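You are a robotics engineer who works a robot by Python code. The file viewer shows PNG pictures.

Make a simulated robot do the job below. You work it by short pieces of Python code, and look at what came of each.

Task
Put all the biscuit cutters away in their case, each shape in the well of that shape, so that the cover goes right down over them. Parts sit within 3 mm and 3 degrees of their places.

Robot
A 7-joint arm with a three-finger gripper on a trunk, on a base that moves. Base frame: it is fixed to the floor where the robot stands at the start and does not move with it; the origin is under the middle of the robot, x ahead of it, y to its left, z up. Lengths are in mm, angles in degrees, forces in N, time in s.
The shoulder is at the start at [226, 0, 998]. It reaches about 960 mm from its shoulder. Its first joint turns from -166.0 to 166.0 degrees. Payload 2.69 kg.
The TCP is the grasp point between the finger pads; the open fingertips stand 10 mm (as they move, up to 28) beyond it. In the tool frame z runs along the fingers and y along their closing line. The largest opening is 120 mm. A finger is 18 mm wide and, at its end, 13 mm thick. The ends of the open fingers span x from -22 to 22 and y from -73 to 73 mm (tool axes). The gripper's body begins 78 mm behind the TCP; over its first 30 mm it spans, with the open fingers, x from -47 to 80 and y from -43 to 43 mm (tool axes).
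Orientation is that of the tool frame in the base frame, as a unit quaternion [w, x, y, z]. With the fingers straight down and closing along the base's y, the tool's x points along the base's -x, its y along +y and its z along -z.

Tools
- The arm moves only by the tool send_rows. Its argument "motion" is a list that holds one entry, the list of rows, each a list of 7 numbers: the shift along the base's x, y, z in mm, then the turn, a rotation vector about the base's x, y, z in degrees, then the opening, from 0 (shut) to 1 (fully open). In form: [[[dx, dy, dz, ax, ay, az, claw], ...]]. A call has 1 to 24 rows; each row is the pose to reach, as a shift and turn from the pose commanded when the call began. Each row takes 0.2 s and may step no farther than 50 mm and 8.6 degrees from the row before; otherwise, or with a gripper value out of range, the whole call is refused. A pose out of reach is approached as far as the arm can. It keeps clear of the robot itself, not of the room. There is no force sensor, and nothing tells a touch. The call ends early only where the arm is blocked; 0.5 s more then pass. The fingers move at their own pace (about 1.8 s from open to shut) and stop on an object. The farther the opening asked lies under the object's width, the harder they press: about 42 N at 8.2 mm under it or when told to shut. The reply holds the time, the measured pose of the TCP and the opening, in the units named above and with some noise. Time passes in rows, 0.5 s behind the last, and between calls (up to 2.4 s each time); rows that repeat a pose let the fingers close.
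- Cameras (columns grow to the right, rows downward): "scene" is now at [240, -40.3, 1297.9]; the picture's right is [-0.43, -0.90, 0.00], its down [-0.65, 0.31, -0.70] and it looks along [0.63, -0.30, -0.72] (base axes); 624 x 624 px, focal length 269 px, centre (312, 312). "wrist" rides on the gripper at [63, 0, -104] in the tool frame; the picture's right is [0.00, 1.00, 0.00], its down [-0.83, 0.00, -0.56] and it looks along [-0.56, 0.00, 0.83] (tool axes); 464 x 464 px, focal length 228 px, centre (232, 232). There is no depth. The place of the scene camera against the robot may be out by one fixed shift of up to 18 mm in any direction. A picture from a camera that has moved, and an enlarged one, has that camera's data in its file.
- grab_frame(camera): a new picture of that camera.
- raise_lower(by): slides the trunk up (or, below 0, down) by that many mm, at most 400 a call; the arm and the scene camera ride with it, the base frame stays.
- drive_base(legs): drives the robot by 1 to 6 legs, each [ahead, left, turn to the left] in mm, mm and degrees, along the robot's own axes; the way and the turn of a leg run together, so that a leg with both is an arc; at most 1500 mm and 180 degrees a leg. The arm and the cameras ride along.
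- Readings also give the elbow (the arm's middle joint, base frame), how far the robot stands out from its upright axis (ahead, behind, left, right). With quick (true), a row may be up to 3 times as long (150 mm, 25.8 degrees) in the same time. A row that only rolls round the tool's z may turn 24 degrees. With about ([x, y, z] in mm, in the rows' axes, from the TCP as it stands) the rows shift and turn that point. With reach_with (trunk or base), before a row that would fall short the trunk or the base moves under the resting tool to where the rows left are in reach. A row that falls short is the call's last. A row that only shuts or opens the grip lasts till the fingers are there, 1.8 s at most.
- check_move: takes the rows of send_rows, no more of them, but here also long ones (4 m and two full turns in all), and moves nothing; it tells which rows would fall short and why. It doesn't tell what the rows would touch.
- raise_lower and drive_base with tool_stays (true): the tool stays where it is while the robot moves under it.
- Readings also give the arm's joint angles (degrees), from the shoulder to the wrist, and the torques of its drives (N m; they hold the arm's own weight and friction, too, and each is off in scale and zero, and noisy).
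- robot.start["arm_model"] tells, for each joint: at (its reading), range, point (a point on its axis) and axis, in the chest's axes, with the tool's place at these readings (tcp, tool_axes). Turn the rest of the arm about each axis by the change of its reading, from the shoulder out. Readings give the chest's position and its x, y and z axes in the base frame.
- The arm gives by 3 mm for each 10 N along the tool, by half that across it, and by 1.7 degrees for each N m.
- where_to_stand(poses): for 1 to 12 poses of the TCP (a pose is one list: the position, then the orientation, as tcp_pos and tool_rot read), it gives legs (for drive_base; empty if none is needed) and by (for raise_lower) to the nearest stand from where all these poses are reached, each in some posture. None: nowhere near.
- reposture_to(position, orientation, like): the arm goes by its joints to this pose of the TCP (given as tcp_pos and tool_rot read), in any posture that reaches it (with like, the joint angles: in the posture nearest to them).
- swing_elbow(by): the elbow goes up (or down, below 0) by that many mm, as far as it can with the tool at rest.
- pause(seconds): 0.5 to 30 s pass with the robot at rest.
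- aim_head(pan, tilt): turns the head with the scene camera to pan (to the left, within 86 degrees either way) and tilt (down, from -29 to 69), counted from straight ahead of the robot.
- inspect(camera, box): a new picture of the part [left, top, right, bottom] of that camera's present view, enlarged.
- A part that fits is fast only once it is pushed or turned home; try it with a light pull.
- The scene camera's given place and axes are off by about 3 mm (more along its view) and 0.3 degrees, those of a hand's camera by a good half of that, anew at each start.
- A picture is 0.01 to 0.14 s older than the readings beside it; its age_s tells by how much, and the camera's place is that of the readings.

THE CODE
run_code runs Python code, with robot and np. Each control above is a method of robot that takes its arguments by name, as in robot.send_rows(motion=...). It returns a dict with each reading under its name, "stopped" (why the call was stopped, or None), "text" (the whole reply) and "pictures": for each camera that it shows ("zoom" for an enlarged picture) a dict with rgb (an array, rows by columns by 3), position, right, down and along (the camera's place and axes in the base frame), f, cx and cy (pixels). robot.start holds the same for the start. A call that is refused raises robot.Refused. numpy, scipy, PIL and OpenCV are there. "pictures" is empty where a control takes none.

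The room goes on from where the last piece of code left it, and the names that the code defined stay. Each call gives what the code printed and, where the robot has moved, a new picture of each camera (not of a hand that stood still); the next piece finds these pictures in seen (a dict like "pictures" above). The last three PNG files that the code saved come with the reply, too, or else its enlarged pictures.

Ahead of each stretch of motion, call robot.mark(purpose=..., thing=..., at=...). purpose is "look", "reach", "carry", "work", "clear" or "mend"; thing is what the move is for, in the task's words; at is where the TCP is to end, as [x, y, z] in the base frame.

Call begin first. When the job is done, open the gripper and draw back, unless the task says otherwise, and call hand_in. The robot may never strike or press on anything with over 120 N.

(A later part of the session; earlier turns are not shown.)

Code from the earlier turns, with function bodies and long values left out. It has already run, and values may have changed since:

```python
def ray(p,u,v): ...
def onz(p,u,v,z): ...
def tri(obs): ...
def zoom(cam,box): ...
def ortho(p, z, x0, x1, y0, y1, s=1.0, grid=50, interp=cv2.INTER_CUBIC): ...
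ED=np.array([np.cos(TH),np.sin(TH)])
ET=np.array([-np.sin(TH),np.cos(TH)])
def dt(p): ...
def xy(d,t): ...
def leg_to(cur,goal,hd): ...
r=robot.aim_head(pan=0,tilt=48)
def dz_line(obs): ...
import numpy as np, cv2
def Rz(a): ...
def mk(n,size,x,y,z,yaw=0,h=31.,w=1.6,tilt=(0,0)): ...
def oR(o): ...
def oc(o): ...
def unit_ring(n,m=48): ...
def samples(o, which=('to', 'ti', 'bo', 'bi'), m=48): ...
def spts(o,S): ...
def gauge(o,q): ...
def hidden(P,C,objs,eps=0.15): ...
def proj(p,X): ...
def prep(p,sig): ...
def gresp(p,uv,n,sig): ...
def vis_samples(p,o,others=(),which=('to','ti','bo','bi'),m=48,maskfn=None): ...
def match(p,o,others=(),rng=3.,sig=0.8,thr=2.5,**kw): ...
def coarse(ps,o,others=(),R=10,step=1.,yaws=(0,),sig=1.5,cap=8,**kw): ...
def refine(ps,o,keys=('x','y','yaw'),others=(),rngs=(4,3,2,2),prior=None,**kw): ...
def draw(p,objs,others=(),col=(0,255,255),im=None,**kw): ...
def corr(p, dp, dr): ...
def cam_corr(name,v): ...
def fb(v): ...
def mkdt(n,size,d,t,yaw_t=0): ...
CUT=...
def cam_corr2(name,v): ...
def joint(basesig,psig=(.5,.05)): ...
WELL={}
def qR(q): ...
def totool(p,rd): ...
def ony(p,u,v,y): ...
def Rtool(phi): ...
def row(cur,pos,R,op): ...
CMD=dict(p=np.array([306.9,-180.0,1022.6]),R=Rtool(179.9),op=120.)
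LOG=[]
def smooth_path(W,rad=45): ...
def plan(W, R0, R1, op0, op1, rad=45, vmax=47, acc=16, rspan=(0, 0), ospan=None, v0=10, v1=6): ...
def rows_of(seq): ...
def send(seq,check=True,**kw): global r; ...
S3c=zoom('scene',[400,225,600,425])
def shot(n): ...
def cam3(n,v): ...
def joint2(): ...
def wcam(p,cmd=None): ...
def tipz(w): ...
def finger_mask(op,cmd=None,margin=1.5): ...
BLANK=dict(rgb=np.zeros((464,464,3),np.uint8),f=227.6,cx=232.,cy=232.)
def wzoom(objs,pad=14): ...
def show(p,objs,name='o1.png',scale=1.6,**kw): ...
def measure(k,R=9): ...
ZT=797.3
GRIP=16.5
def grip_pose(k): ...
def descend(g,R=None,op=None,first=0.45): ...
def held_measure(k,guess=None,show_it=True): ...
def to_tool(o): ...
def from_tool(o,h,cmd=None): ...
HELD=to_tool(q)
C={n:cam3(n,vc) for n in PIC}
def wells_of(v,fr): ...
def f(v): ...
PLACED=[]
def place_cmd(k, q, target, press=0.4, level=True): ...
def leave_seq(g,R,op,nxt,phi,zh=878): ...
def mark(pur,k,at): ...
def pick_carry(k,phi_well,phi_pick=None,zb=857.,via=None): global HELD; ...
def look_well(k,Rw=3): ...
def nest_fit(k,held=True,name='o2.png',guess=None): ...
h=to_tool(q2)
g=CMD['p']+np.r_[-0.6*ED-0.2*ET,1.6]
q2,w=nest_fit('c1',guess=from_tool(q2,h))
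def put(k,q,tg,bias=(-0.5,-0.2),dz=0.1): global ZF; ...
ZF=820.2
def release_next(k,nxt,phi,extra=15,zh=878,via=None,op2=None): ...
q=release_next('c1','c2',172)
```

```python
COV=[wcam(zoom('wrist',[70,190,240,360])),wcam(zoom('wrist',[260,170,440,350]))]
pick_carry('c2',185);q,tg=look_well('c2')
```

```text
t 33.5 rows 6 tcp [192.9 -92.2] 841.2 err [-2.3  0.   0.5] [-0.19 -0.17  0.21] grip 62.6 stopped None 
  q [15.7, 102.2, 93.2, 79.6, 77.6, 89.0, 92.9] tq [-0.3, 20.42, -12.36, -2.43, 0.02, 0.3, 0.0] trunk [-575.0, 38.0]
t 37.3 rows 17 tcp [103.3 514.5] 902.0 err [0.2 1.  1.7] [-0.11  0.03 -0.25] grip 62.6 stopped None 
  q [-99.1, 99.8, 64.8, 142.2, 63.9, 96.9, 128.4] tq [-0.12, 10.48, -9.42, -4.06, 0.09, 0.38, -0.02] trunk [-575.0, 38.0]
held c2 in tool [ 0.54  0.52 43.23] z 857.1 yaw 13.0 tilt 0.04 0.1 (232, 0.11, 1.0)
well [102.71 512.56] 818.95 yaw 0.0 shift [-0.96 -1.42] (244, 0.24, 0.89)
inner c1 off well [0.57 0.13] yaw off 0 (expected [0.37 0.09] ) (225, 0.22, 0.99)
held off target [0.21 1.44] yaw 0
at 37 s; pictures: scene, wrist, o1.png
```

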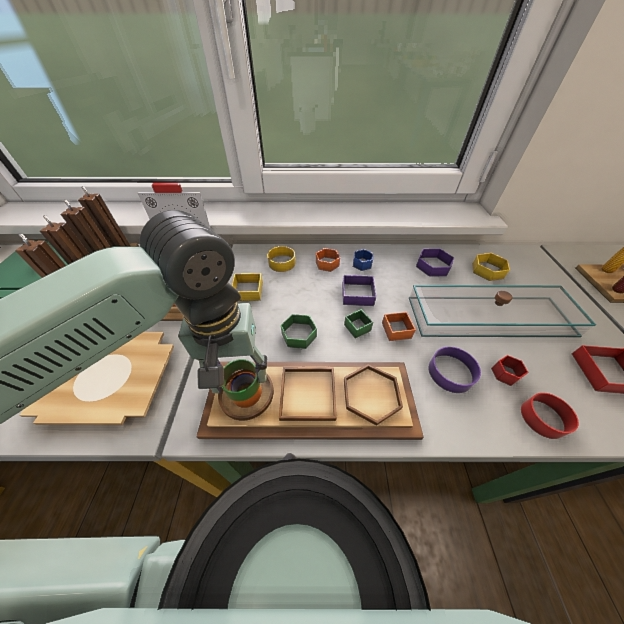

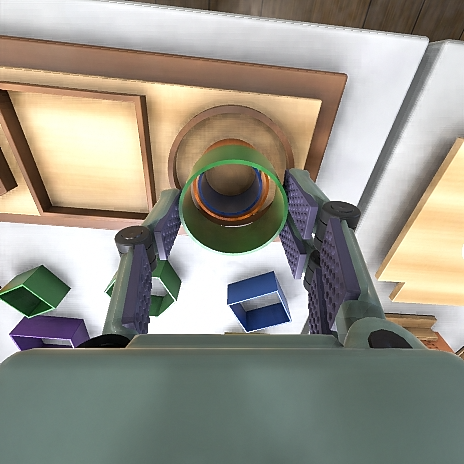

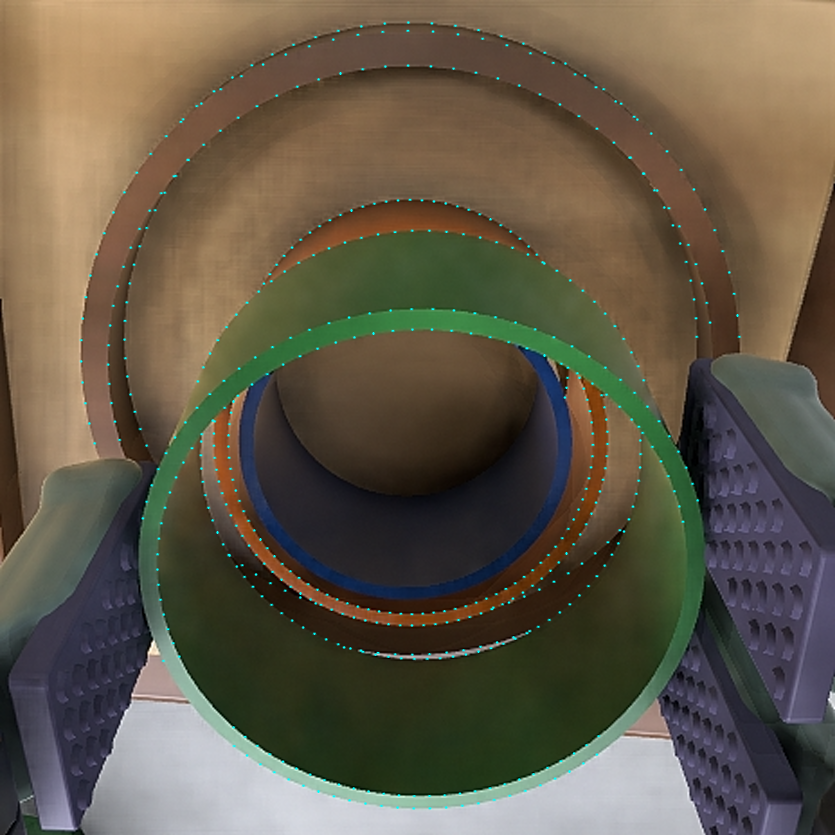

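```python
q,tg=look_well('c2')
def scene_shift():
    a=zoom('scene',[400,225,600,425]);A=cv2.cvtColor(S3c['rgb'],cv2.COLOR_RGB2GRAY).astype(np.float32);B=cv2.cvtColor(a['rgb'],cv2.COLOR_RGB2GRAY).astype(np.float32)
    print('scene shift px (x3.1)',np.round(cv2.phaseCorrelate(A[:280],B[:280])[0],2),a['position'],a['along'],S3c['position'],S3c['along'])
scene_shift();print(r['text'])
```

```text
held c2 in tool [ 0.54  0.51 43.23] z 857.1 yaw 13.0 tilt 0.04 0.09 (231, 0.11, 1.0)
well [102.73 512.57] 818.96 yaw 0.0 shift [0.02 0.01] (249, 0.23, 0.92)
inner c1 off well [0.55 0.13] yaw off 0 (expected [0.57 0.13] ) (226, 0.23, 1.0)
held off target [0.21 1.43] yaw 0
scene shift px (x3.1) [-1.06  2.98] [ 521.3  128.1 1297.1] [ 0.5516 -0.3772 -0.744 ] [ 521.4  127.9 1294. ] [ 0.5515 -0.3771 -0.7441]
time: 37.3
tcp_pos: [768.9, 98.3, 902.0]
tool_rot: [0.0, 0.255, 0.967, -0.001]
gripper_width: 62.6
joint angles: [-99.1, 99.8, 64.8, 142.2, 63.9, 96.9, 128.4]
joint torques: [-0.12, 10.48, -9.42, -4.06, 0.09, 0.38, -0.02]
elbow: [683.3, 446.6, 1073.7]
joints allow a turn about the tool's z of: [50.0, -50.0]
trunk travel left (down, up): [-575.0, 38.0]
robot x, y, heading: [318.7, 268.4, -34.4]
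stands out: [519.0, 306.0, 427.0, 306.0]
chest position: [421.8, 196.8, 1001.7]
chest axes: [[0.8256, -0.5643, 0.0001], [0.5643, 0.8256, -0.0001], [-0.0001, 0.0001, 1.0]]
head pan, tilt: [0.0, 48.1]
at 37 s; pictures: o1.png
```

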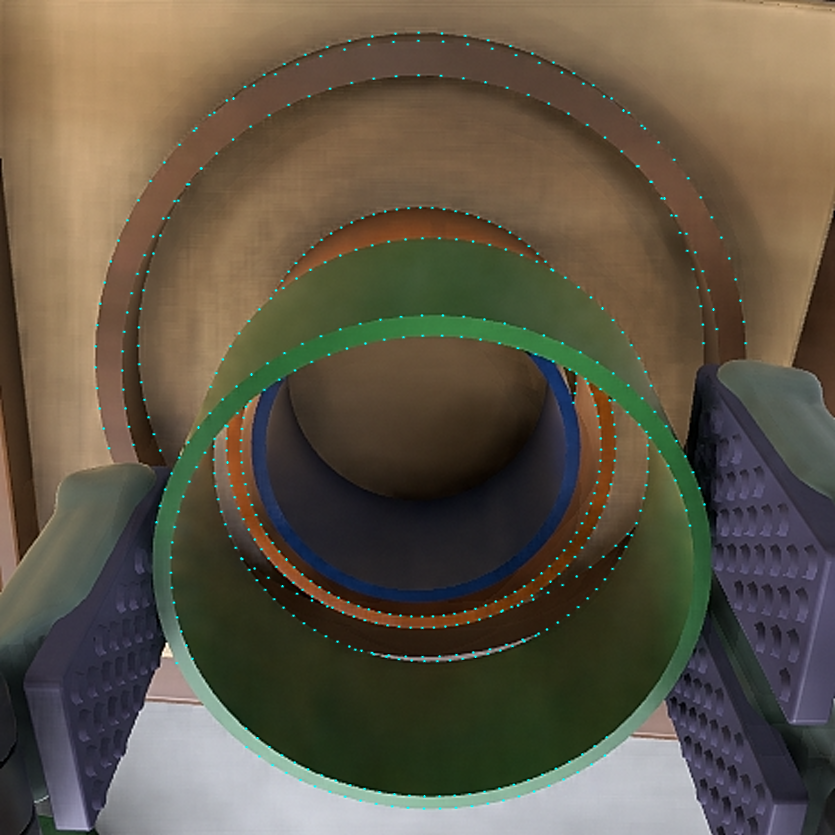

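```python
def put(k,q,tg,bias=(0,0),dz=0.2):
    global ZF
    ZF=WELL[k[0]]['z']
    b=bias[0]*ED+bias[1]*ET;tg=dict(tg,x=tg['x']+b[0],y=tg['y']+b[1])
    g,R,h=place_cmd(k,q,tg,-dz);p=CMD['p']
    s=[(np.r_[g[:2],p[2]-3],R,CMD['op'])]+plan([np.r_[g[:2],p[2]-3],g],R,R,CMD['op'],CMD['op'],vmax=11,acc=3,v0=4,v1=3)
    mark('carry',k,g);send(s)
    q2,w=nest_fit(k,guess=from_tool(q,h));slip=to_tool(q2)['c']-h['c'];print('slip',slip.round(2),'well now',dt(oc(w)).round(2),round(w['z'],2))
    if np.abs(slip).max()>1.2 or q2['z']-w['z']>2 or np.hypot(q2['tx'],q2['ty'])>1.2: raise RuntimeError('not seated')
    PLACED.append(k);return q2,w
q2,w=put('c2',q,tg,bias=(0.0,0.5),dz=0.6)
```

```text
t 38.8 rows 6 tcp [103.4 512.6] 863.4 err [-0.1  0.1  0.6] [ 0.11 -0.03 -0.25] grip 62.6 stopped None 
  q [-98.9, 97.3, 71.1, 144.9, 70.3, 94.6, 127.2] tq [-0.7, 10.5, -9.61, -2.93, 0.06, 0.29, 0.05] trunk [-575.0, 38.0]
well seen at [-0.06  1.07] z 819.43 (186, 0.16, 0.94)
  c0 off well [ 0.16 -0.58] yaw 0 dz 0.0 tilt 0 0 (349, 0.17, 1.0)
  c1 off well [0.48 0.16] yaw 0 dz 0.0 tilt 0 0 (252, 0.19, 0.99)
  c2 off well [ 0.21 -0.51] yaw 0 dz 0.19 tilt 0.07 0.11 (272, 0.14, 0.99)
slip [ 0.04  0.01 -0.05] well now [102.67 513.63] 819.43
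at 39 s; pictures: scene, wrist, o2.png
```

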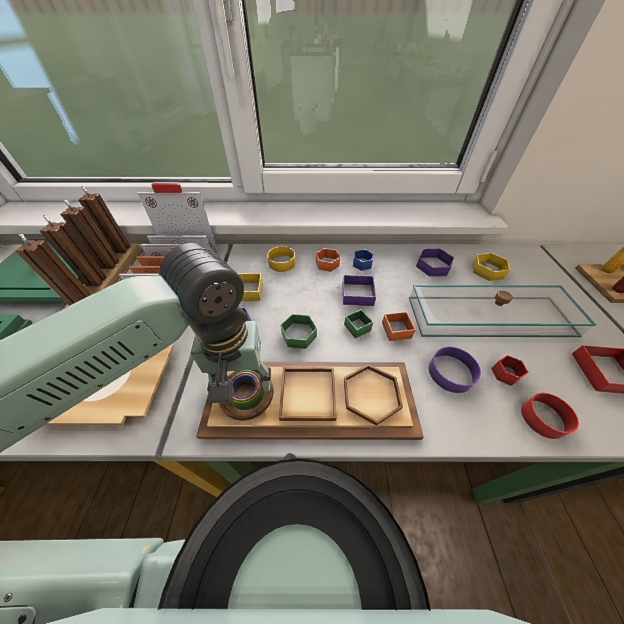

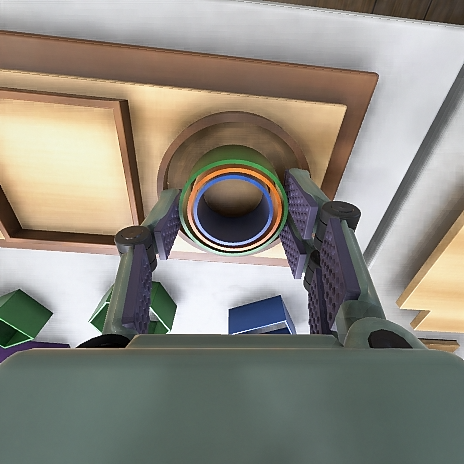

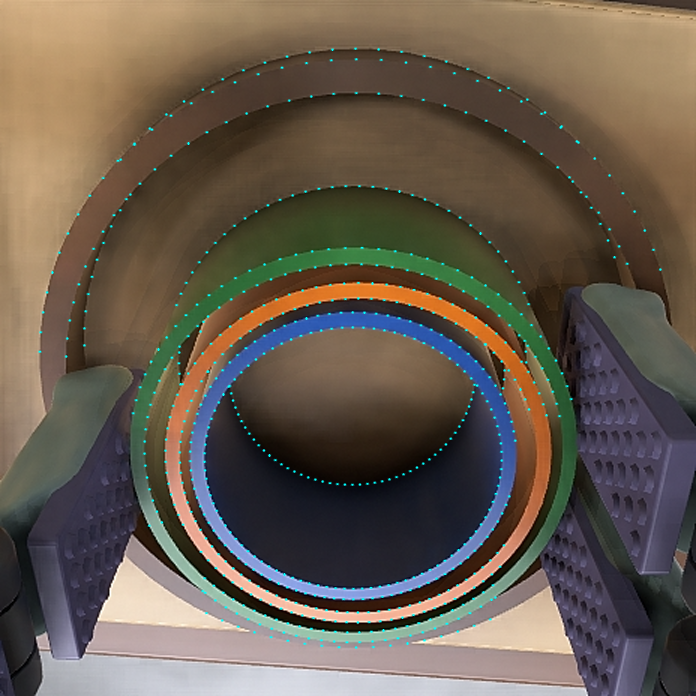

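```python
def pick_carry(k,phi_well,phi_pick=None,zb=857.5,via=None,over=17):
    global HELD
    o=CUT[k];zt=0.5*(o['z']+ZT);g=np.array([o['x'],o['y'],zt+GRIP+tipz(o['size']-1)])
    R=CMD['R'] if phi_pick is None else Rtool(phi_pick)
    op=o['size']-5
    s1=descend(g,R)+[(g,R,CMD['op']),(g,R,op)]
    HELD=dict(c=np.array([0.4,0.45,g[2]-ZT]),R=R.T@oR(o))
    w=WELL[k[0]];R2=Rtool(phi_well);goal=np.array([w['x'],w['y'],zb])-R2@HELD['c'];top=goal[2]+over
    via=[np.r_[xy(*v),top] for v in (via or [])]
    s2=plan([g,np.r_[g[:2],top-6]]+via+[np.r_[goal[:2],top],goal],R,R2,op,op,rad=[(34,60)]+[80]*len(via)+[(30,over-6)],rspan=(45,25),acc=13,v1=4)
    t=robot.check_move(motion=[rows_of(([s1[-1]]+s2)[:24])])['text']
    if 'every row is in reach' not in t: print(t);raise RuntimeError('reach')
    mark('reach',k,g);send(s1,check=False)
    if abs(r['gripper_width']-o['size'])>3: raise RuntimeError('grip width')
    mark('carry',k,goal-[0,0,zb-ZF]);send(s2,check=False)
WELL['c']=dict(w);d=None
for j in ['c0','c1','c2']:
    CUT[j]['x']+=-0.06*ED[0]+1.07*ET[0];CUT[j]['y']+=-0.06*ED[1]+1.07*ET[1]
q=release_next('c2','c3',180,via=[np.r_[xy(130,380),903]])
```

```text
t 39.3 rows 1 tcp [103.2 512.6] 863.4 err [-0.2  0.2  0.6] [-0.03 -0.11  0.12] grip 77.4 stopped None 
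  q [-99.0, 97.4, 71.1, 145.0, 70.2, 94.5, 126.7] tq [-0.03, 10.73, -9.58, -2.9, -0.01, 0.35, -0.02] trunk [-575.0, 38.0]
t 42.8 rows 15 tcp [ 66.1 -32.2] 876.5 err [ 0.6 -0.2 -1.5] [ 0.08 -0.14  0.  ] grip 88.5 stopped None 
  q [10.0, 107.2, 85.9, 105.5, 72.4, 89.4, 63.9] tq [-0.38, 15.81, -12.66, -2.64, 0.07, 0.25, -0.07] trunk [-575.0, 38.0]
c3 at [ 65.8 -32.3] z 798.4 yaw 0 moved by [0.3 0.1] 0 fit (284, 0.14, 0.99)
at 43 s; pictures: scene, wrist, o1.png
```

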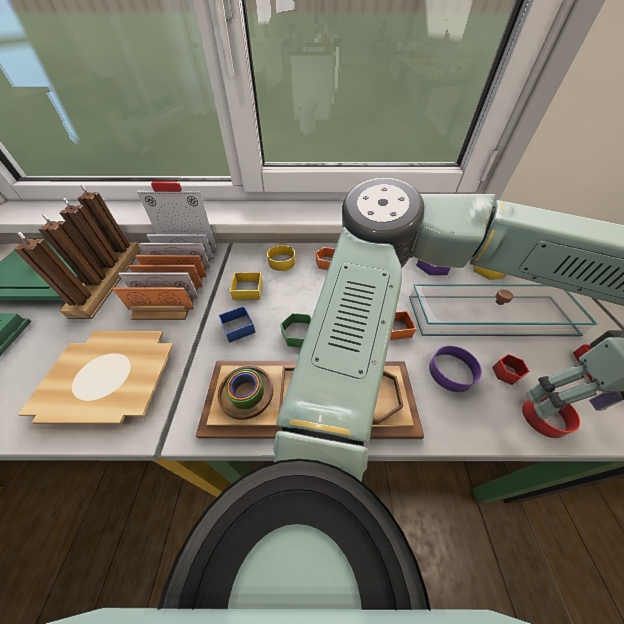

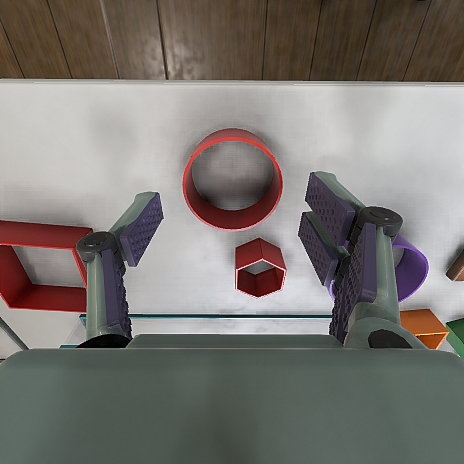

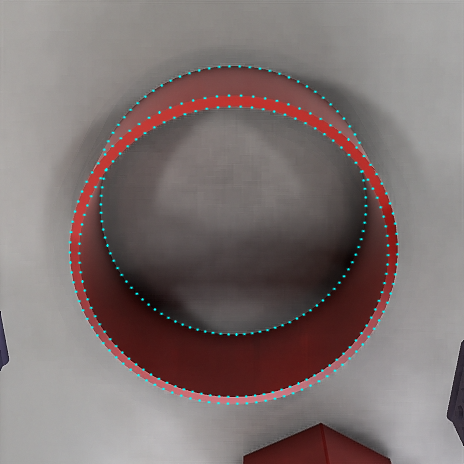

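```python
BOT=dict(c=np.r_[xy(102.7,513.6),819.5])
pick_carry('c3',185,via=[(125,370)]);q,tg=look_well('c3')
```

```text
t 45.3 rows 6 tcp [ 65.1 -34. ] 841.6 err [-1.6 -1.   1.5] [-0.14 -0.08  0.  ] grip 71.1 stopped None 
  q [10.2, 104.8, 89.2, 107.0, 75.8, 86.5, 63.0] tq [0.15, 15.1, -12.52, -2.29, -0.07, 0.24, 0.07] trunk [-575.0, 38.0]
t 48.9 rows 16 tcp [103.3 512.8] 900.7 err [-0.1 -0.4  0.4] [ 0.17  0.19 -0.13] grip 71.1 stopped None 
  q [-99.5, 101.0, 64.4, 142.2, 62.9, 96.4, 128.3] tq [-0.16, 10.14, -9.26, -3.86, 0.09, 0.25, -0.1] trunk [-575.0, 38.0]
held c3 in tool [-0.76  0.14 43.19] z 857.1 yaw 5.0 tilt 0.08 0.18 (239, 0.14, 0.98)
well [104.26 513.08] 820.43 yaw 0.0 shift [ 1.59 -0.55] (270, 0.18, 0.92)
inner c2 off well [ 0.28 -0.55] yaw off 0 (expected [ 0.21 -0.51] ) (238, 0.15, 0.99)
held off target [-0.5   0.54] yaw 0
at 49 s; pictures: scene, wrist, o1.png
```

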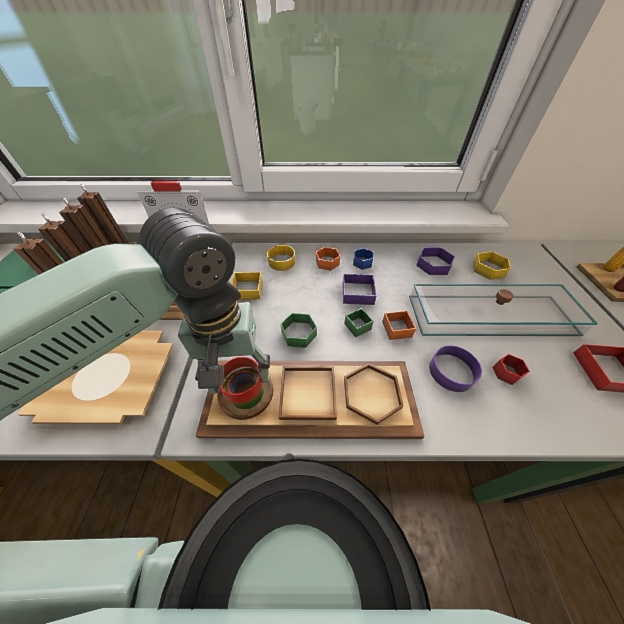

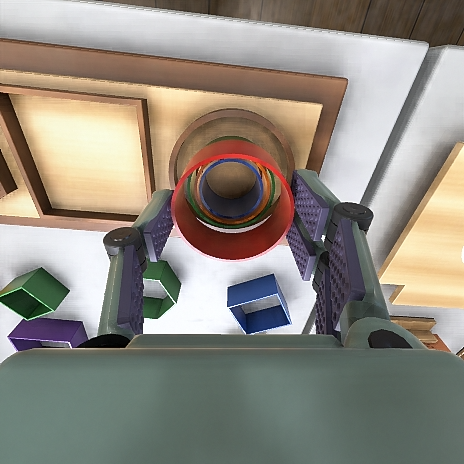

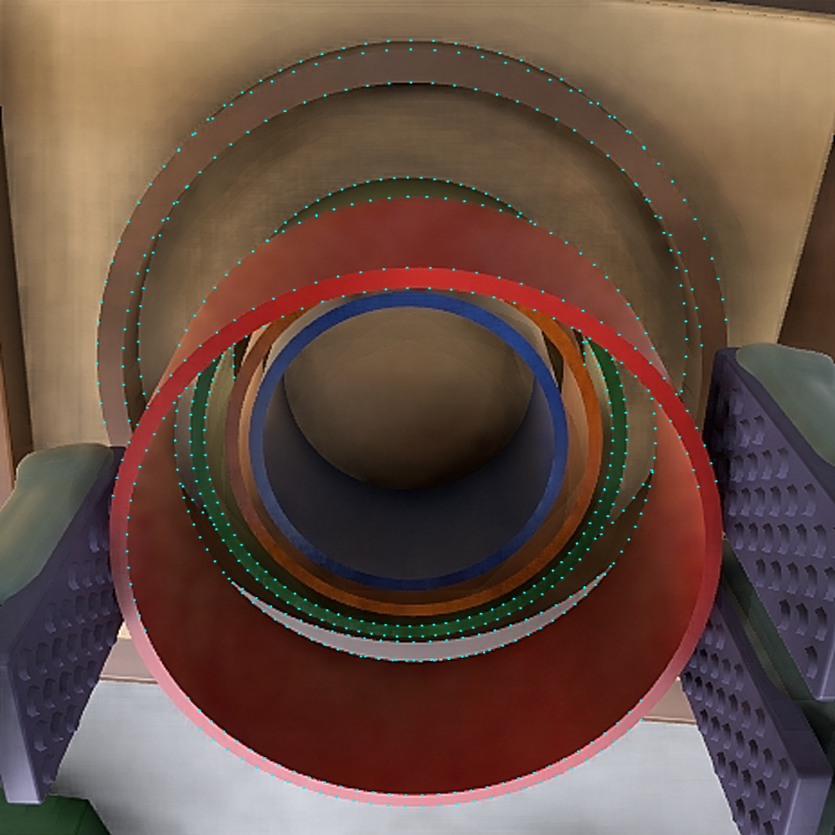

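```python
def blend(k,f=0.5):
    d=f*(BOT[k[0]]-oc(WELL[k[0]]));return dict(bias=(d[:2]@ED,d[:2]@ET),dz=0.25+d[2])
q2,w=put('c3',q,tg,**blend('c3'))
```

```text
t 50.5 rows 6 tcp [102.6 512.2] 863.2 err [-0.6 -0.5 -0.2] [ 0.03  0.11 -0.13] grip 71.1 stopped None 
  q [-99.4, 98.7, 71.3, 144.8, 69.7, 93.4, 127.6] tq [-0.91, 9.8, -8.63, -3.84, 0.11, 0.25, 0.01] trunk [-575.0, 38.0]
well seen at [-1.78  0.01] z 819.89 (165, 0.15, 0.95)
  c0 off well [ 0.12 -0.57] yaw 0 dz 0.0 tilt 0 0 (358, 0.25, 1.0)
  c1 off well [0.44 0.17] yaw 0 dz 0.0 tilt 0 0 (298, 0.21, 0.99)
  c2 off well [ 0.34 -0.43] yaw 0 dz 0.0 tilt 0 0 (282, 0.19, 1.0)
  c3 off well [1.05 0.04] yaw 0 dz 0.34 tilt 0.13 0.22 (280, 0.15, 0.97)
slip [ 0.05 -0.01 -0.01] well now [102.48 513.09] 819.89
at 51 s; pictures: scene, wrist, o2.png
```

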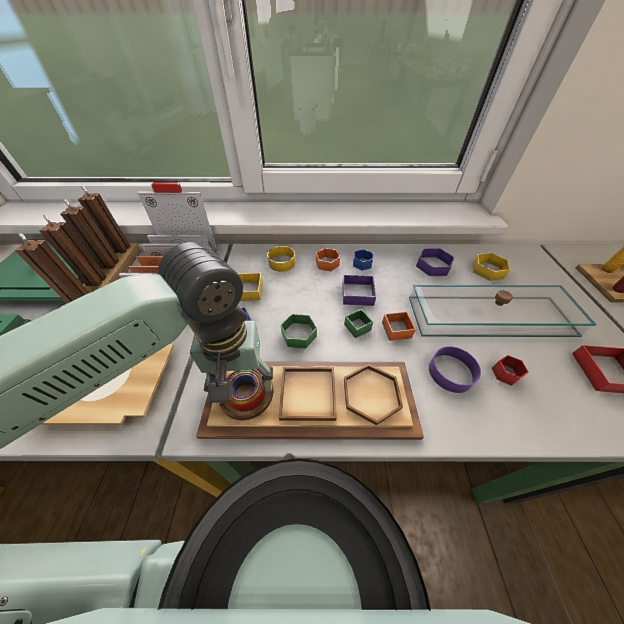

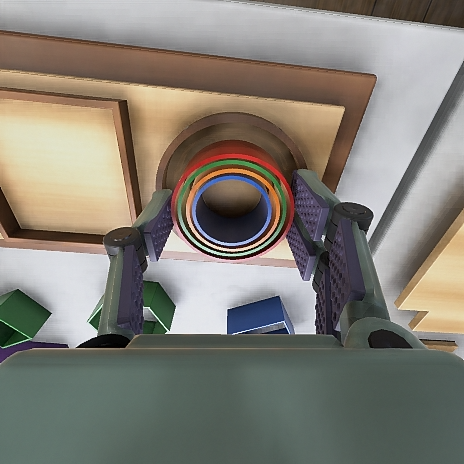

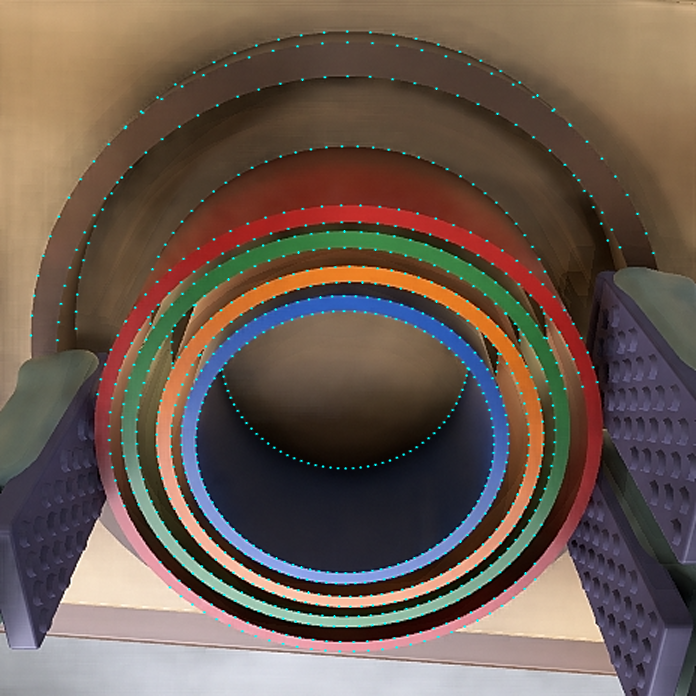

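```python
cm=[c for c,rd in LOG if abs(rd['time']-19.4)<.05][0];pc=wcam(BLANK,cm)
print('table back',dt(onz(pc,0,240,797)),dt(onz(pc,330,293,797)))
print('sill bottom',dz_line([(C['S2a'],400,174),(pc,0,270)]),'sill top',dz_line([(C['S2a'],400,128),(pc,0,293)]))
```

```text
table back [619.16041355 368.43789356] [602.92024081 726.2281474 ]
sill bottom [600.5063119  847.47800437] sill top [494.89173522 938.53511109]
at 51 s; pictures: none, as the robot has not moved
```

```python
def adopt(k,w):
    # take the well as seen from the set-down pose as its place
    W=WELL[k[0]];d=oc(w)-oc(W);dy=w['yaw']-W['yaw']
    for j in PLACED:
        if j[0]==k[0]: CUT[j]=dict(CUT[j],x=CUT[j]['x']+d[0],y=CUT[j]['y']+d[1],z=w['z'],yaw=CUT[j]['yaw']+dy)
    WELL[k[0]]=dict(w);BOT[k[0]]=0.5*(BOT[k[0]]+oc(w)) if k[0] in BOT else oc(w)
adopt('c3',w)
q=release_next('c3','c4',192)
```

```text
t 51.3 rows 1 tcp [102.6 512.3] 863.1 err [-0.5 -0.4 -0.3] [-0.03 -0.11 -0.13] grip 86.5 stopped None 
  q [-99.5, 98.6, 71.3, 144.8, 69.7, 93.4, 127.7] tq [-0.2, 10.85, -9.29, -3.72, 0.03, 0.35, -0.01] trunk [-575.0, 38.0]
t 54.1 rows 12 tcp [521.3 478.3] 877.9 err [-0.4 -2.  -0.1] [ 0.2   0.43 -0.43] grip 96.4 stopped None 
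  q [-33.7, 101.4, 91.0, 52.9, 80.0, 96.5, 148.6] tq [-0.79, 24.13, -10.19, -1.35, 0.08, 0.28, -0.05] trunk [-575.0, 38.0]
c4 at [519.8 482.7] z 797.8 yaw 0 moved by [-0.6  2.5] 0 fit (279, 0.24, 0.93)
at 54 s; pictures: scene, wrist, o1.png
```

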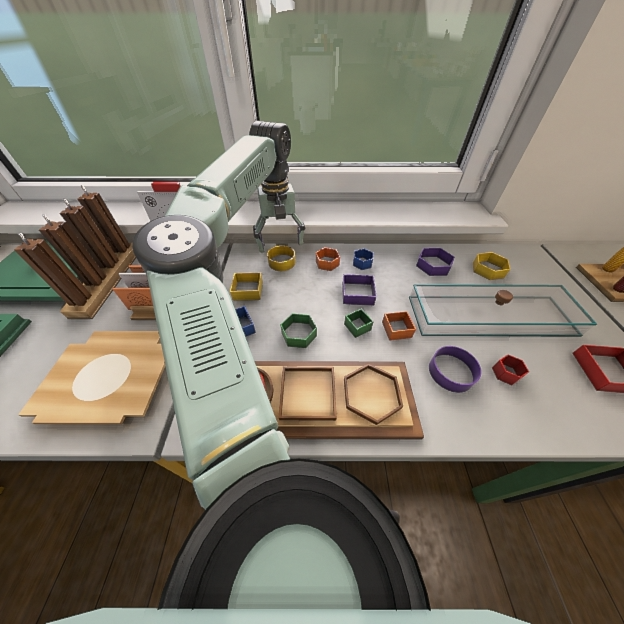

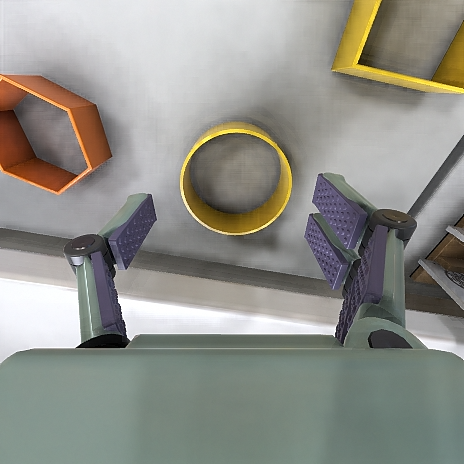

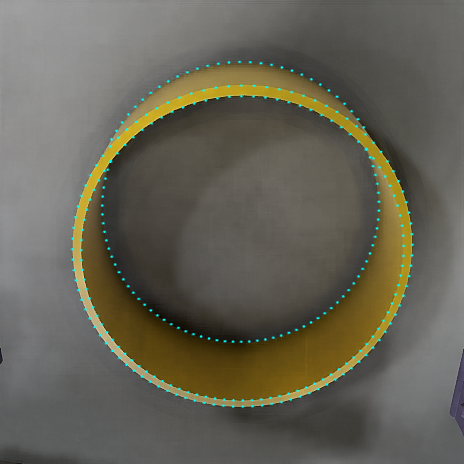

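```python
def use_err(k,f=0.45):
    e=np.array(r['tcp_pos'])-CMD['p'];CUT[k]['x']+=f*e[0];CUT[k]['y']+=f*e[1]
use_err('c4');pick_carry('c4',185);q,tg=look_well('c4')
```

```text
t 56.2 rows 6 tcp [520.  481.5] 836.5 err [-0.4 -0.2 -1.9] [0.27 0.18 0.29] grip 79.6 stopped None 
  q [-35.3, 98.5, 92.4, 56.1, 81.5, 93.0, 146.9] tq [-0.58, 23.46, -10.86, -1.9, 0.02, 0.32, 0.02] trunk [-575.0, 38.0]
t 59.4 rows 14 tcp [103.6 513. ] 899.2 err [ 0.7 -0.1  0.6] [ 0.02 -0.36  0.23] grip 79.6 stopped None 
  q [-99.3, 100.8, 65.1, 142.4, 63.9, 96.0, 127.8] tq [0.0, 10.24, -9.78, -4.08, 0.1, 0.25, -0.04] trunk [-575.0, 38.0]
held c4 in tool [-0.4   0.43 40.46] z 858.2 yaw -7.0 tilt -0.21 -0.12 (242, 0.11, 0.99)
well [101.86 512.19] 819.4 yaw 0.0 shift [-0.62 -0.9 ] (262, 0.21, 0.89)
inner c3 off well [1.48 0.29] yaw off 0 (expected [1.05 0.04] ) (242, 0.21, 0.98)
held off target [0.9  0.85] yaw 0
at 59 s; pictures: scene, wrist, o1.png
```

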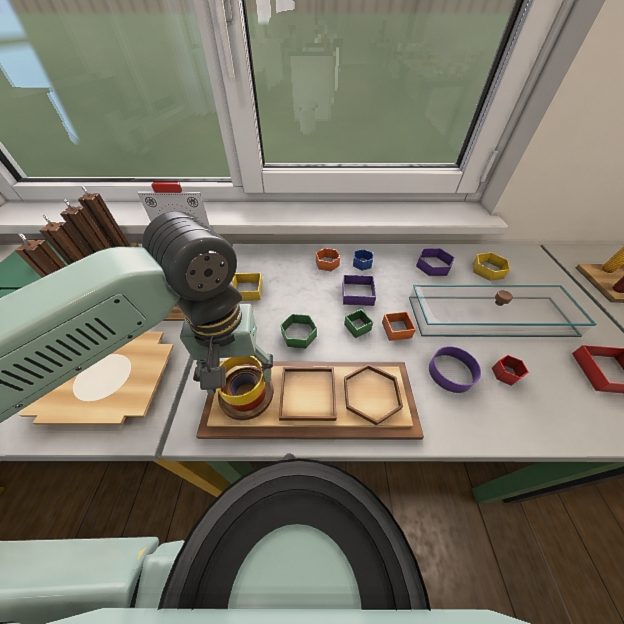

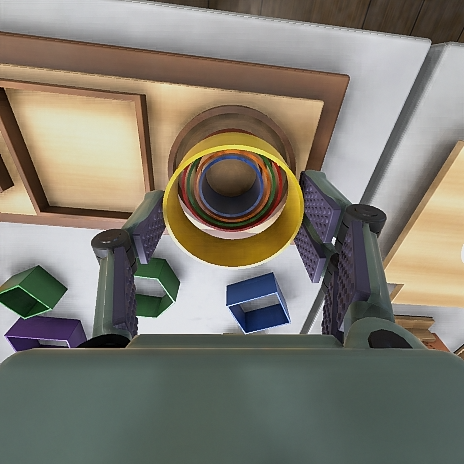

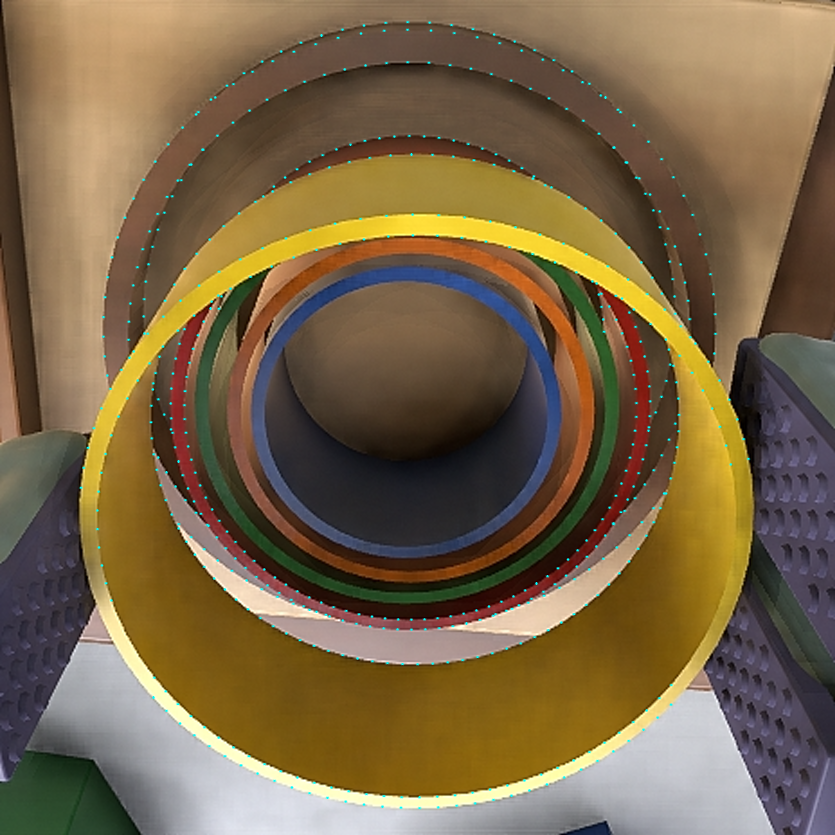

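```python
q2,w=put('c4',q,tg,**blend('c4',0.7))
```

```text
t 61.0 rows 6 tcp [102.5 511.6] 860.5 err [-0.6 -0.8  0.2] [-0.06 -0.22  0.12] grip 79.6 stopped None 
  q [-99.5, 98.2, 71.6, 145.2, 70.4, 93.5, 127.0] tq [-0.89, 9.58, -9.38, -2.84, 0.06, 0.21, 0.05] trunk [-575.0, 38.0]
well seen at [0.79 0.57] z 819.72 (158, 0.22, 0.94)
  c0 off well [ 0.1  -0.53] yaw 0 dz 0.0 tilt 0 0 (357, 0.17, 1.0)
  c1 off well [0.45 0.21] yaw 0 dz 0.0 tilt 0 0 (296, 0.17, 1.0)
  c2 off well [ 0.36 -0.38] yaw 0 dz 0.0 tilt 0 0 (295, 0.17, 1.0)
  c3 off well [1.4  0.25] yaw 0 dz 0.0 tilt 0 0 (290, 0.18, 0.99)
  c4 off well [0.14 0.33] yaw 0 dz 0.07 tilt -0.01 0.22 (283, 0.14, 0.99)
slip [0.1  0.   0.06] well now [102.65 512.77] 819.72
at 61 s; pictures: scene, wrist, o2.png
```

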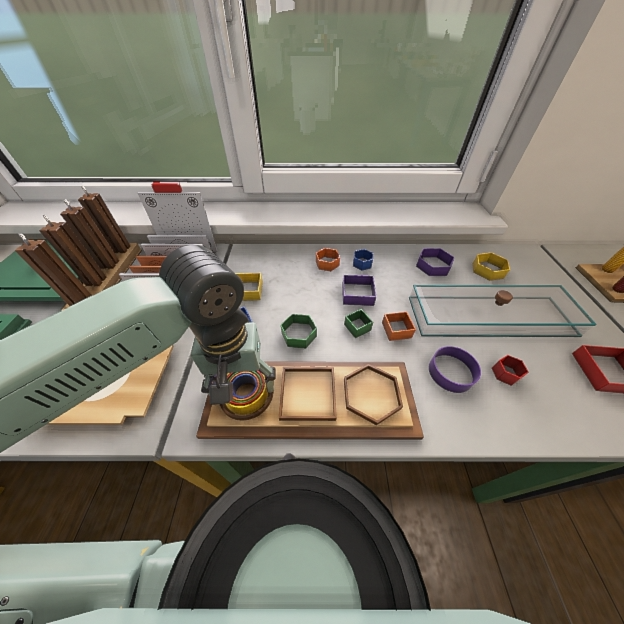

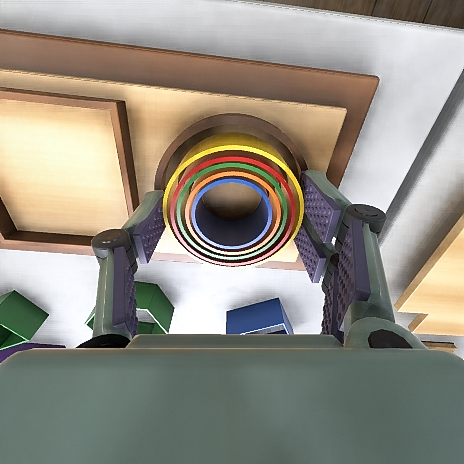

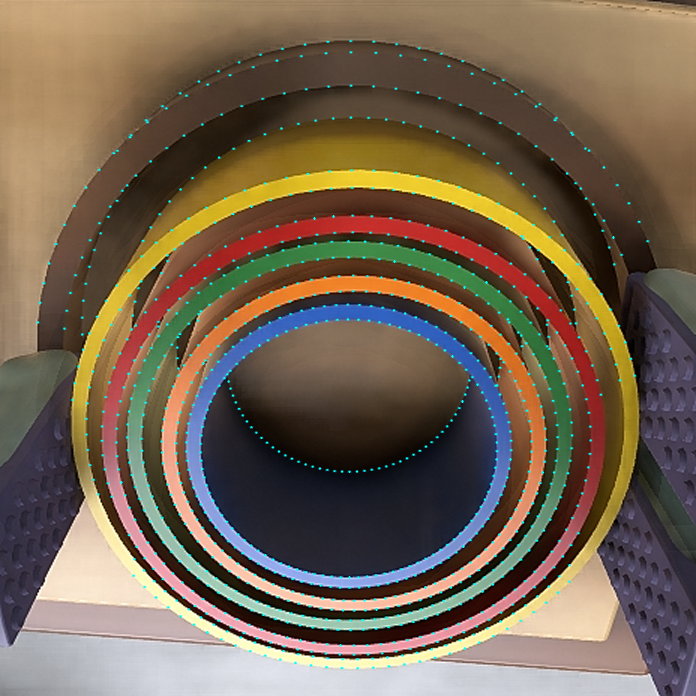

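```python
adopt('c4',w)
q=release_next('c4','c5',180,via=[np.r_[xy(135,370),900]])
```

```text
t 61.7 rows 1 tcp [102.5 511.6] 860.4 err [-0.6 -0.8  0.1] [-0.06 -0.22  0.12] grip 94.8 stopped None 
  q [-99.5, 98.2, 71.6, 145.3, 70.4, 93.5, 127.0] tq [-0.45, 10.75, -9.18, -2.73, 0.02, 0.31, -0.05] trunk [-575.0, 38.0]
t 64.5 rows 12 tcp [159.7 105. ] 877.5 err [ 0.9 -0.7 -0.5] [ 0.15 -0.29  0.36] grip 105.1 stopped None 
  q [-16.9, 108.9, 83.4, 117.4, 70.3, 87.2, 78.5] tq [-0.83, 13.02, -11.97, -2.92, 0.02, 0.31, -0.04] trunk [-575.0, 38.0]
c5 at [158.  104.8] z 797.1 yaw 0 moved by [-0.5 -0.3] 0 fit (285, 0.15, 0.98)
at 64 s; pictures: scene, wrist, o1.png
```

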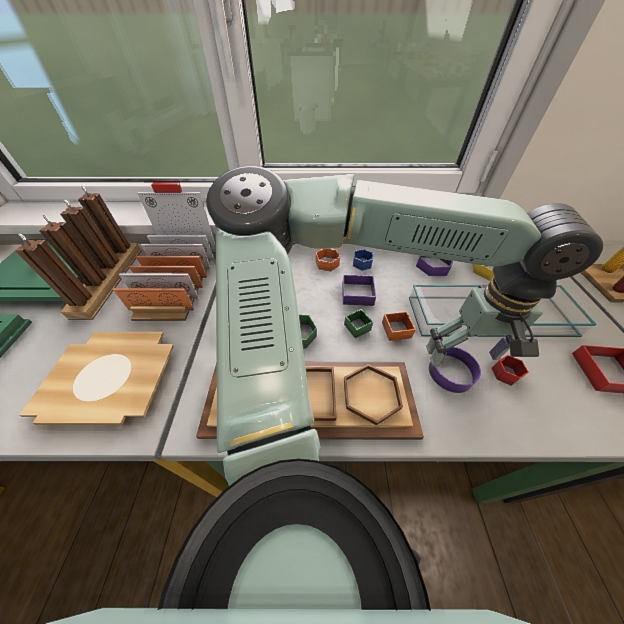

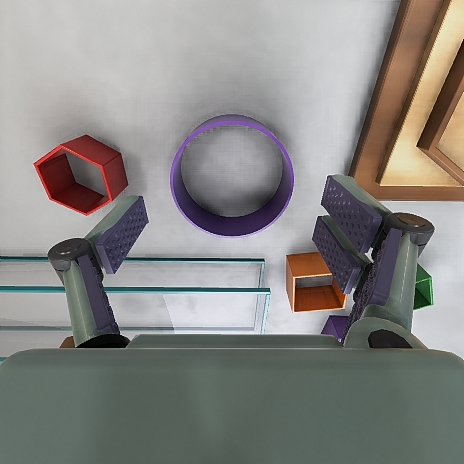

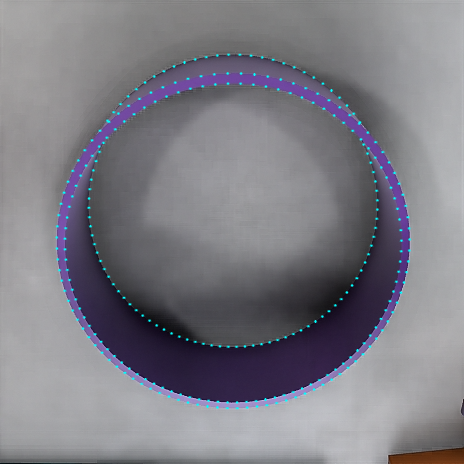

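```python
COV.append(wcam(zoom('wrist',[150,230,280,360])))
use_err('c5');GRIP=17.7;pick_carry('c5',185,via=[(135,370)]);GRIP=16.5;q,tg=look_well('c5')
```

```text
t 66.7 rows 6 tcp [158.  104.9] 836.2 err [-0.3  0.5 -1.3] [-0.07 -0.22  0.22] grip 88.2 stopped None 
  q [-16.3, 106.3, 88.0, 119.4, 74.9, 83.8, 77.0] tq [-0.16, 13.78, -11.91, -2.68, -0.04, 0.29, 0.0] trunk [-575.0, 38.0]
t 69.8 rows 13 tcp [103.8 512.4] 896.8 err [ 0.6 -0.3 -0.9] [ 0.25  0.05 -0.25] grip 88.2 stopped None 
  q [-98.5, 100.2, 64.6, 142.1, 63.5, 97.1, 127.6] tq [-0.3, 10.06, -9.66, -3.79, 0.1, 0.37, 0.0] trunk [-575.0, 38.0]
held c5 in tool [-1.27  0.13 39.89] z 857.8 yaw 5.0 tilt 0.05 0.2 (250, 0.14, 0.96)
well [102.57 513.53] 820.66 yaw 0.0 shift [-0.08  0.77] (213, 0.15, 0.92)
inner c4 off well [0.29 0.45] yaw off 0 (expected [0.14 0.33] ) (245, 0.12, 0.99)
held off target [ 1.67 -1.1 ] yaw 0
at 70 s; pictures: scene, wrist, o1.png
```

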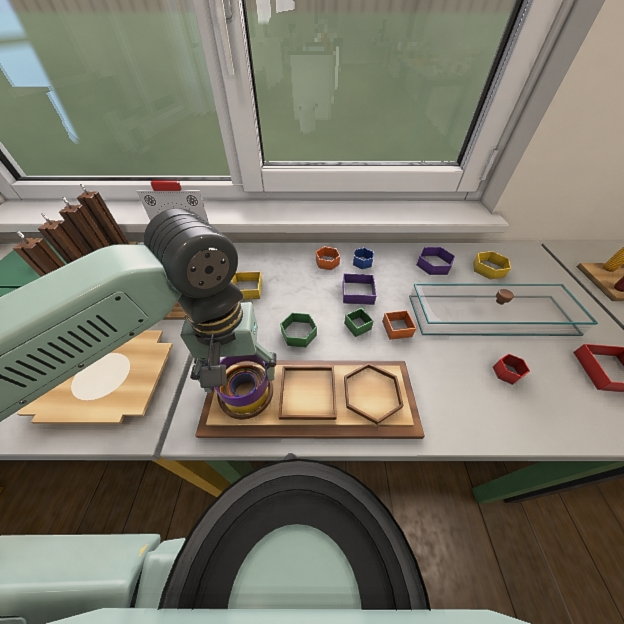

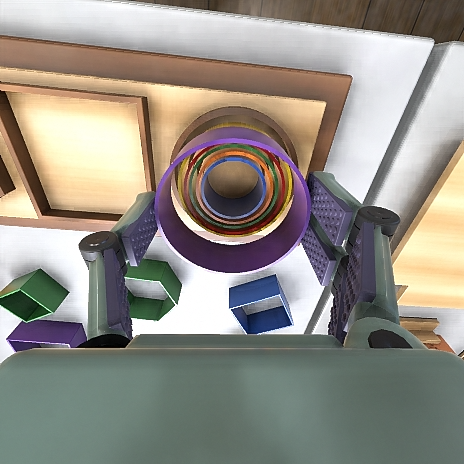

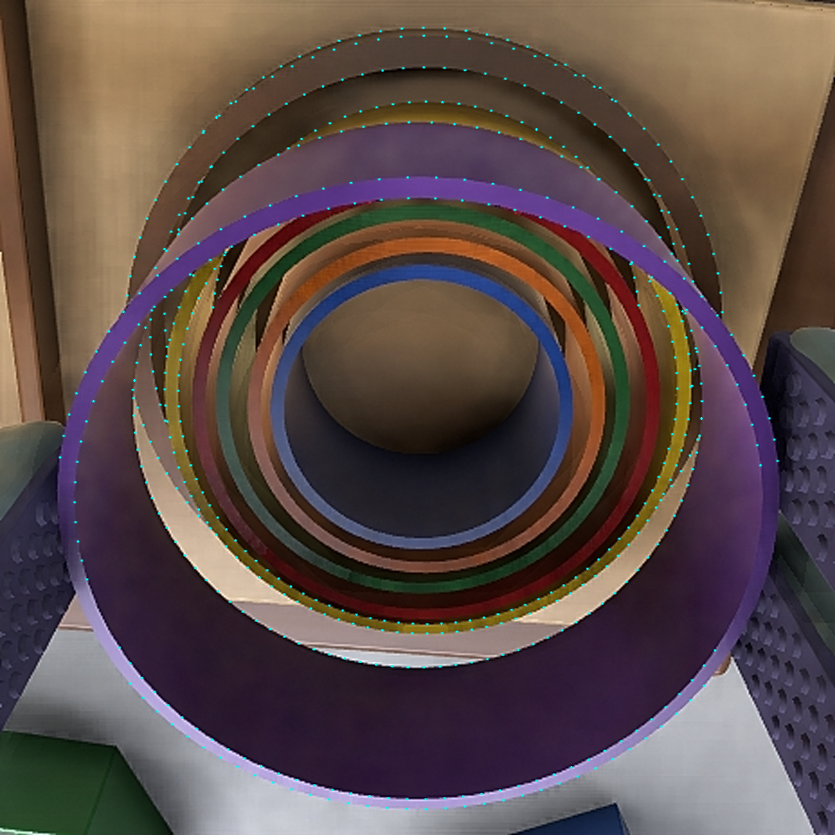

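```python
q2,w=put('c5',q,tg,**blend('c5',0.7))
```

```text
t 71.3 rows 6 tcp [102.6 513.2] 860.0 err [ 1.  -0.6 -0.1] [ 0.14  0.08 -0.25] grip 88.2 stopped None 
  q [-98.9, 97.4, 70.7, 144.8, 69.8, 95.0, 127.2] tq [-0.24, 10.0, -8.75, -3.09, 0.04, 0.32, 0.11] trunk [-575.0, 38.0]
well seen at [-0.91 -0.43] z 819.86 (161, 0.13, 0.95)
  c0 off well [ 0.1  -0.51] yaw 0 dz 0.0 tilt 0 0 (356, 0.34, 0.99)
  c1 off well [0.41 0.24] yaw 0 dz 0.0 tilt 0 0 (295, 0.28, 0.99)
  c2 off well [ 0.31 -0.36] yaw 0 dz 0.0 tilt 0 0 (296, 0.3, 0.99)
  c3 off well [1.35 0.29] yaw 0 dz 0.0 tilt 0 0 (306, 0.35, 0.98)
  c4 off well [0.33 0.44] yaw 0 dz 0.0 tilt 0 0 (303, 0.4, 0.95)
  c5 off well [1.17 0.27] yaw 0 dz 0.37 tilt -0.09 -0.23 (285, 0.15, 0.99)
slip [-0.12  0.01  0.01] well now [101.65 513.1 ] 819.86
at 71 s; pictures: scene, wrist, o2.png
```

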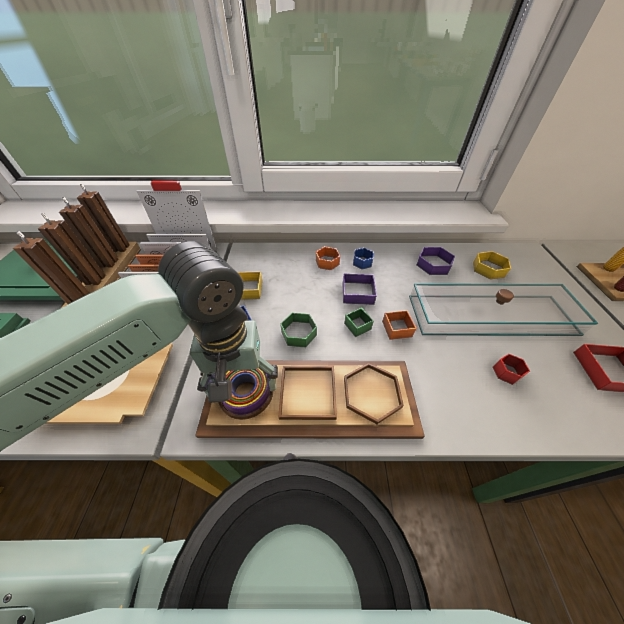

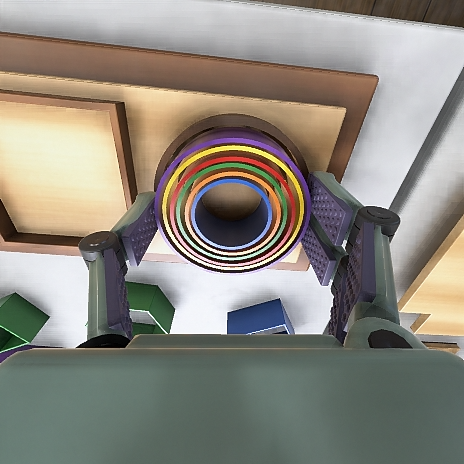

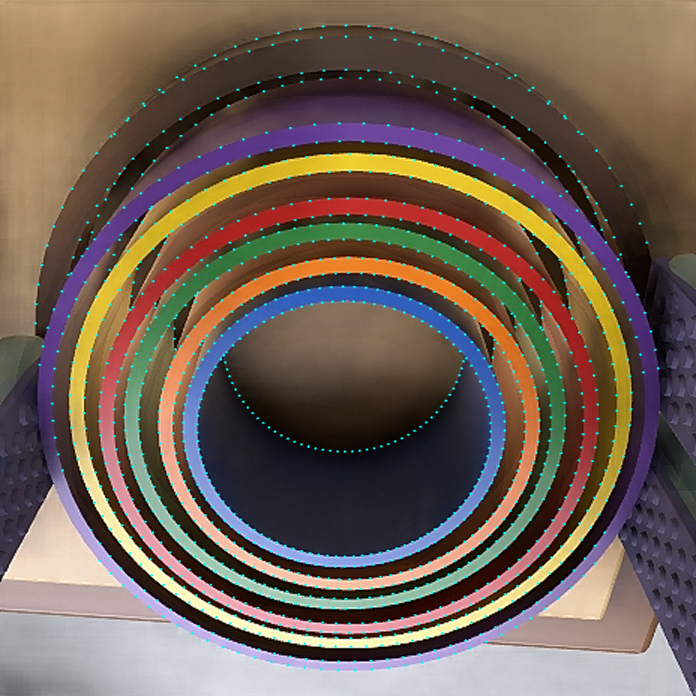

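```python
adopt('c5',w)
g=CMD['p'].copy();R=CMD['R'];o=CUT['s0']
goal=np.r_[np.array([o['x'],o['y']])+260*ET,882]
s=plan([g,np.r_[g[:2],g[2]+52],goal],R,Rtool(o['yaw']+34.3+180),103,63,rad=[(24,60)],rspan=(45,5),ospan=(80,15),v0=12)
print(robot.check_move(motion=[rows_of(s)])['text'])
mark('clear','c5',s[0][0]);send([(g,R,103)],check=False)
mark('reach','s0',grip_pose('s0'));send(s,check=False)
b0=np.array(r['robot x, y, heading'])
r=robot.drive_base(legs=[[0,-260,0]]);print(r['text'])
b1=np.array(r['robot x, y, heading']);Rb=Rz(b1[2]-b0[2])
CMD['p']=np.r_[b1[:2],0]+Rb@(CMD['p']-np.r_[b0[:2],0]);CMD['R']=Rb@CMD['R']
print(dt(CMD['p']),dt(r['tcp_pos']))
q=measure('s0')
```

```text
every row is in reach
t 72.1 rows 1 tcp [102.7 513.2] 859.9 err [ 1.1 -0.6 -0.2] [ 0.14  0.08 -0.25] grip 103.0 stopped None 
  q [-98.9, 97.4, 70.7, 144.7, 69.8, 95.0, 127.2] tq [-0.39, 10.55, -9.57, -3.18, 0.03, 0.31, 0.02] trunk [-575.0, 38.0]
t 73.9 rows 7 tcp [277.7 544. ] 883.2 err [ 0.6 -0.7  1.2] [ 0.24  0.33 -0.05] grip 62.8 stopped None 
  q [-77.5, 104.2, 80.8, 112.7, 73.1, 92.9, 114.2] tq [-0.86, 14.41, -12.73, -2.31, 0.05, 0.26, -0.06] trunk [-575.0, 38.0]
time: 76.7
tcp_pos: [780.7, -190.8, 883.3]
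tool_rot: [-0.001, 0.046, 0.999, 0.001]
gripper_width: 62.8
joint angles: [-77.7, 104.2, 80.8, 112.9, 73.3, 92.8, 114.2]
joint torques: [-0.63, 13.94, -12.15, -3.01, -0.06, 0.33, 0.01]
elbow: [631.1, 139.7, 1089.3]
trunk travel left (down, up): [-574.0, 40.0]
robot x, y, heading: [170.3, 51.7, -34.1]
stands out: [693.0, 306.0, 406.0, 306.0]
chest position: [273.5, -20.2, 996.0]
chest axes: [[0.8264, -0.5631, 0.0], [0.5631, 0.8264, -0.0002], [0.0001, 0.0002, 1.0]]
head pan, tilt: [0.0, 48.1]
[275.58014632 284.97968119] [275.95570865 282.32523182]
s0 at [275.8 287.2] z 797.1 yaw -5.2 moved by [-1.   2.9] -0.0 fit (279, 0.33, 0.91)
at 77 s; pictures: scene, wrist, o1.png
```

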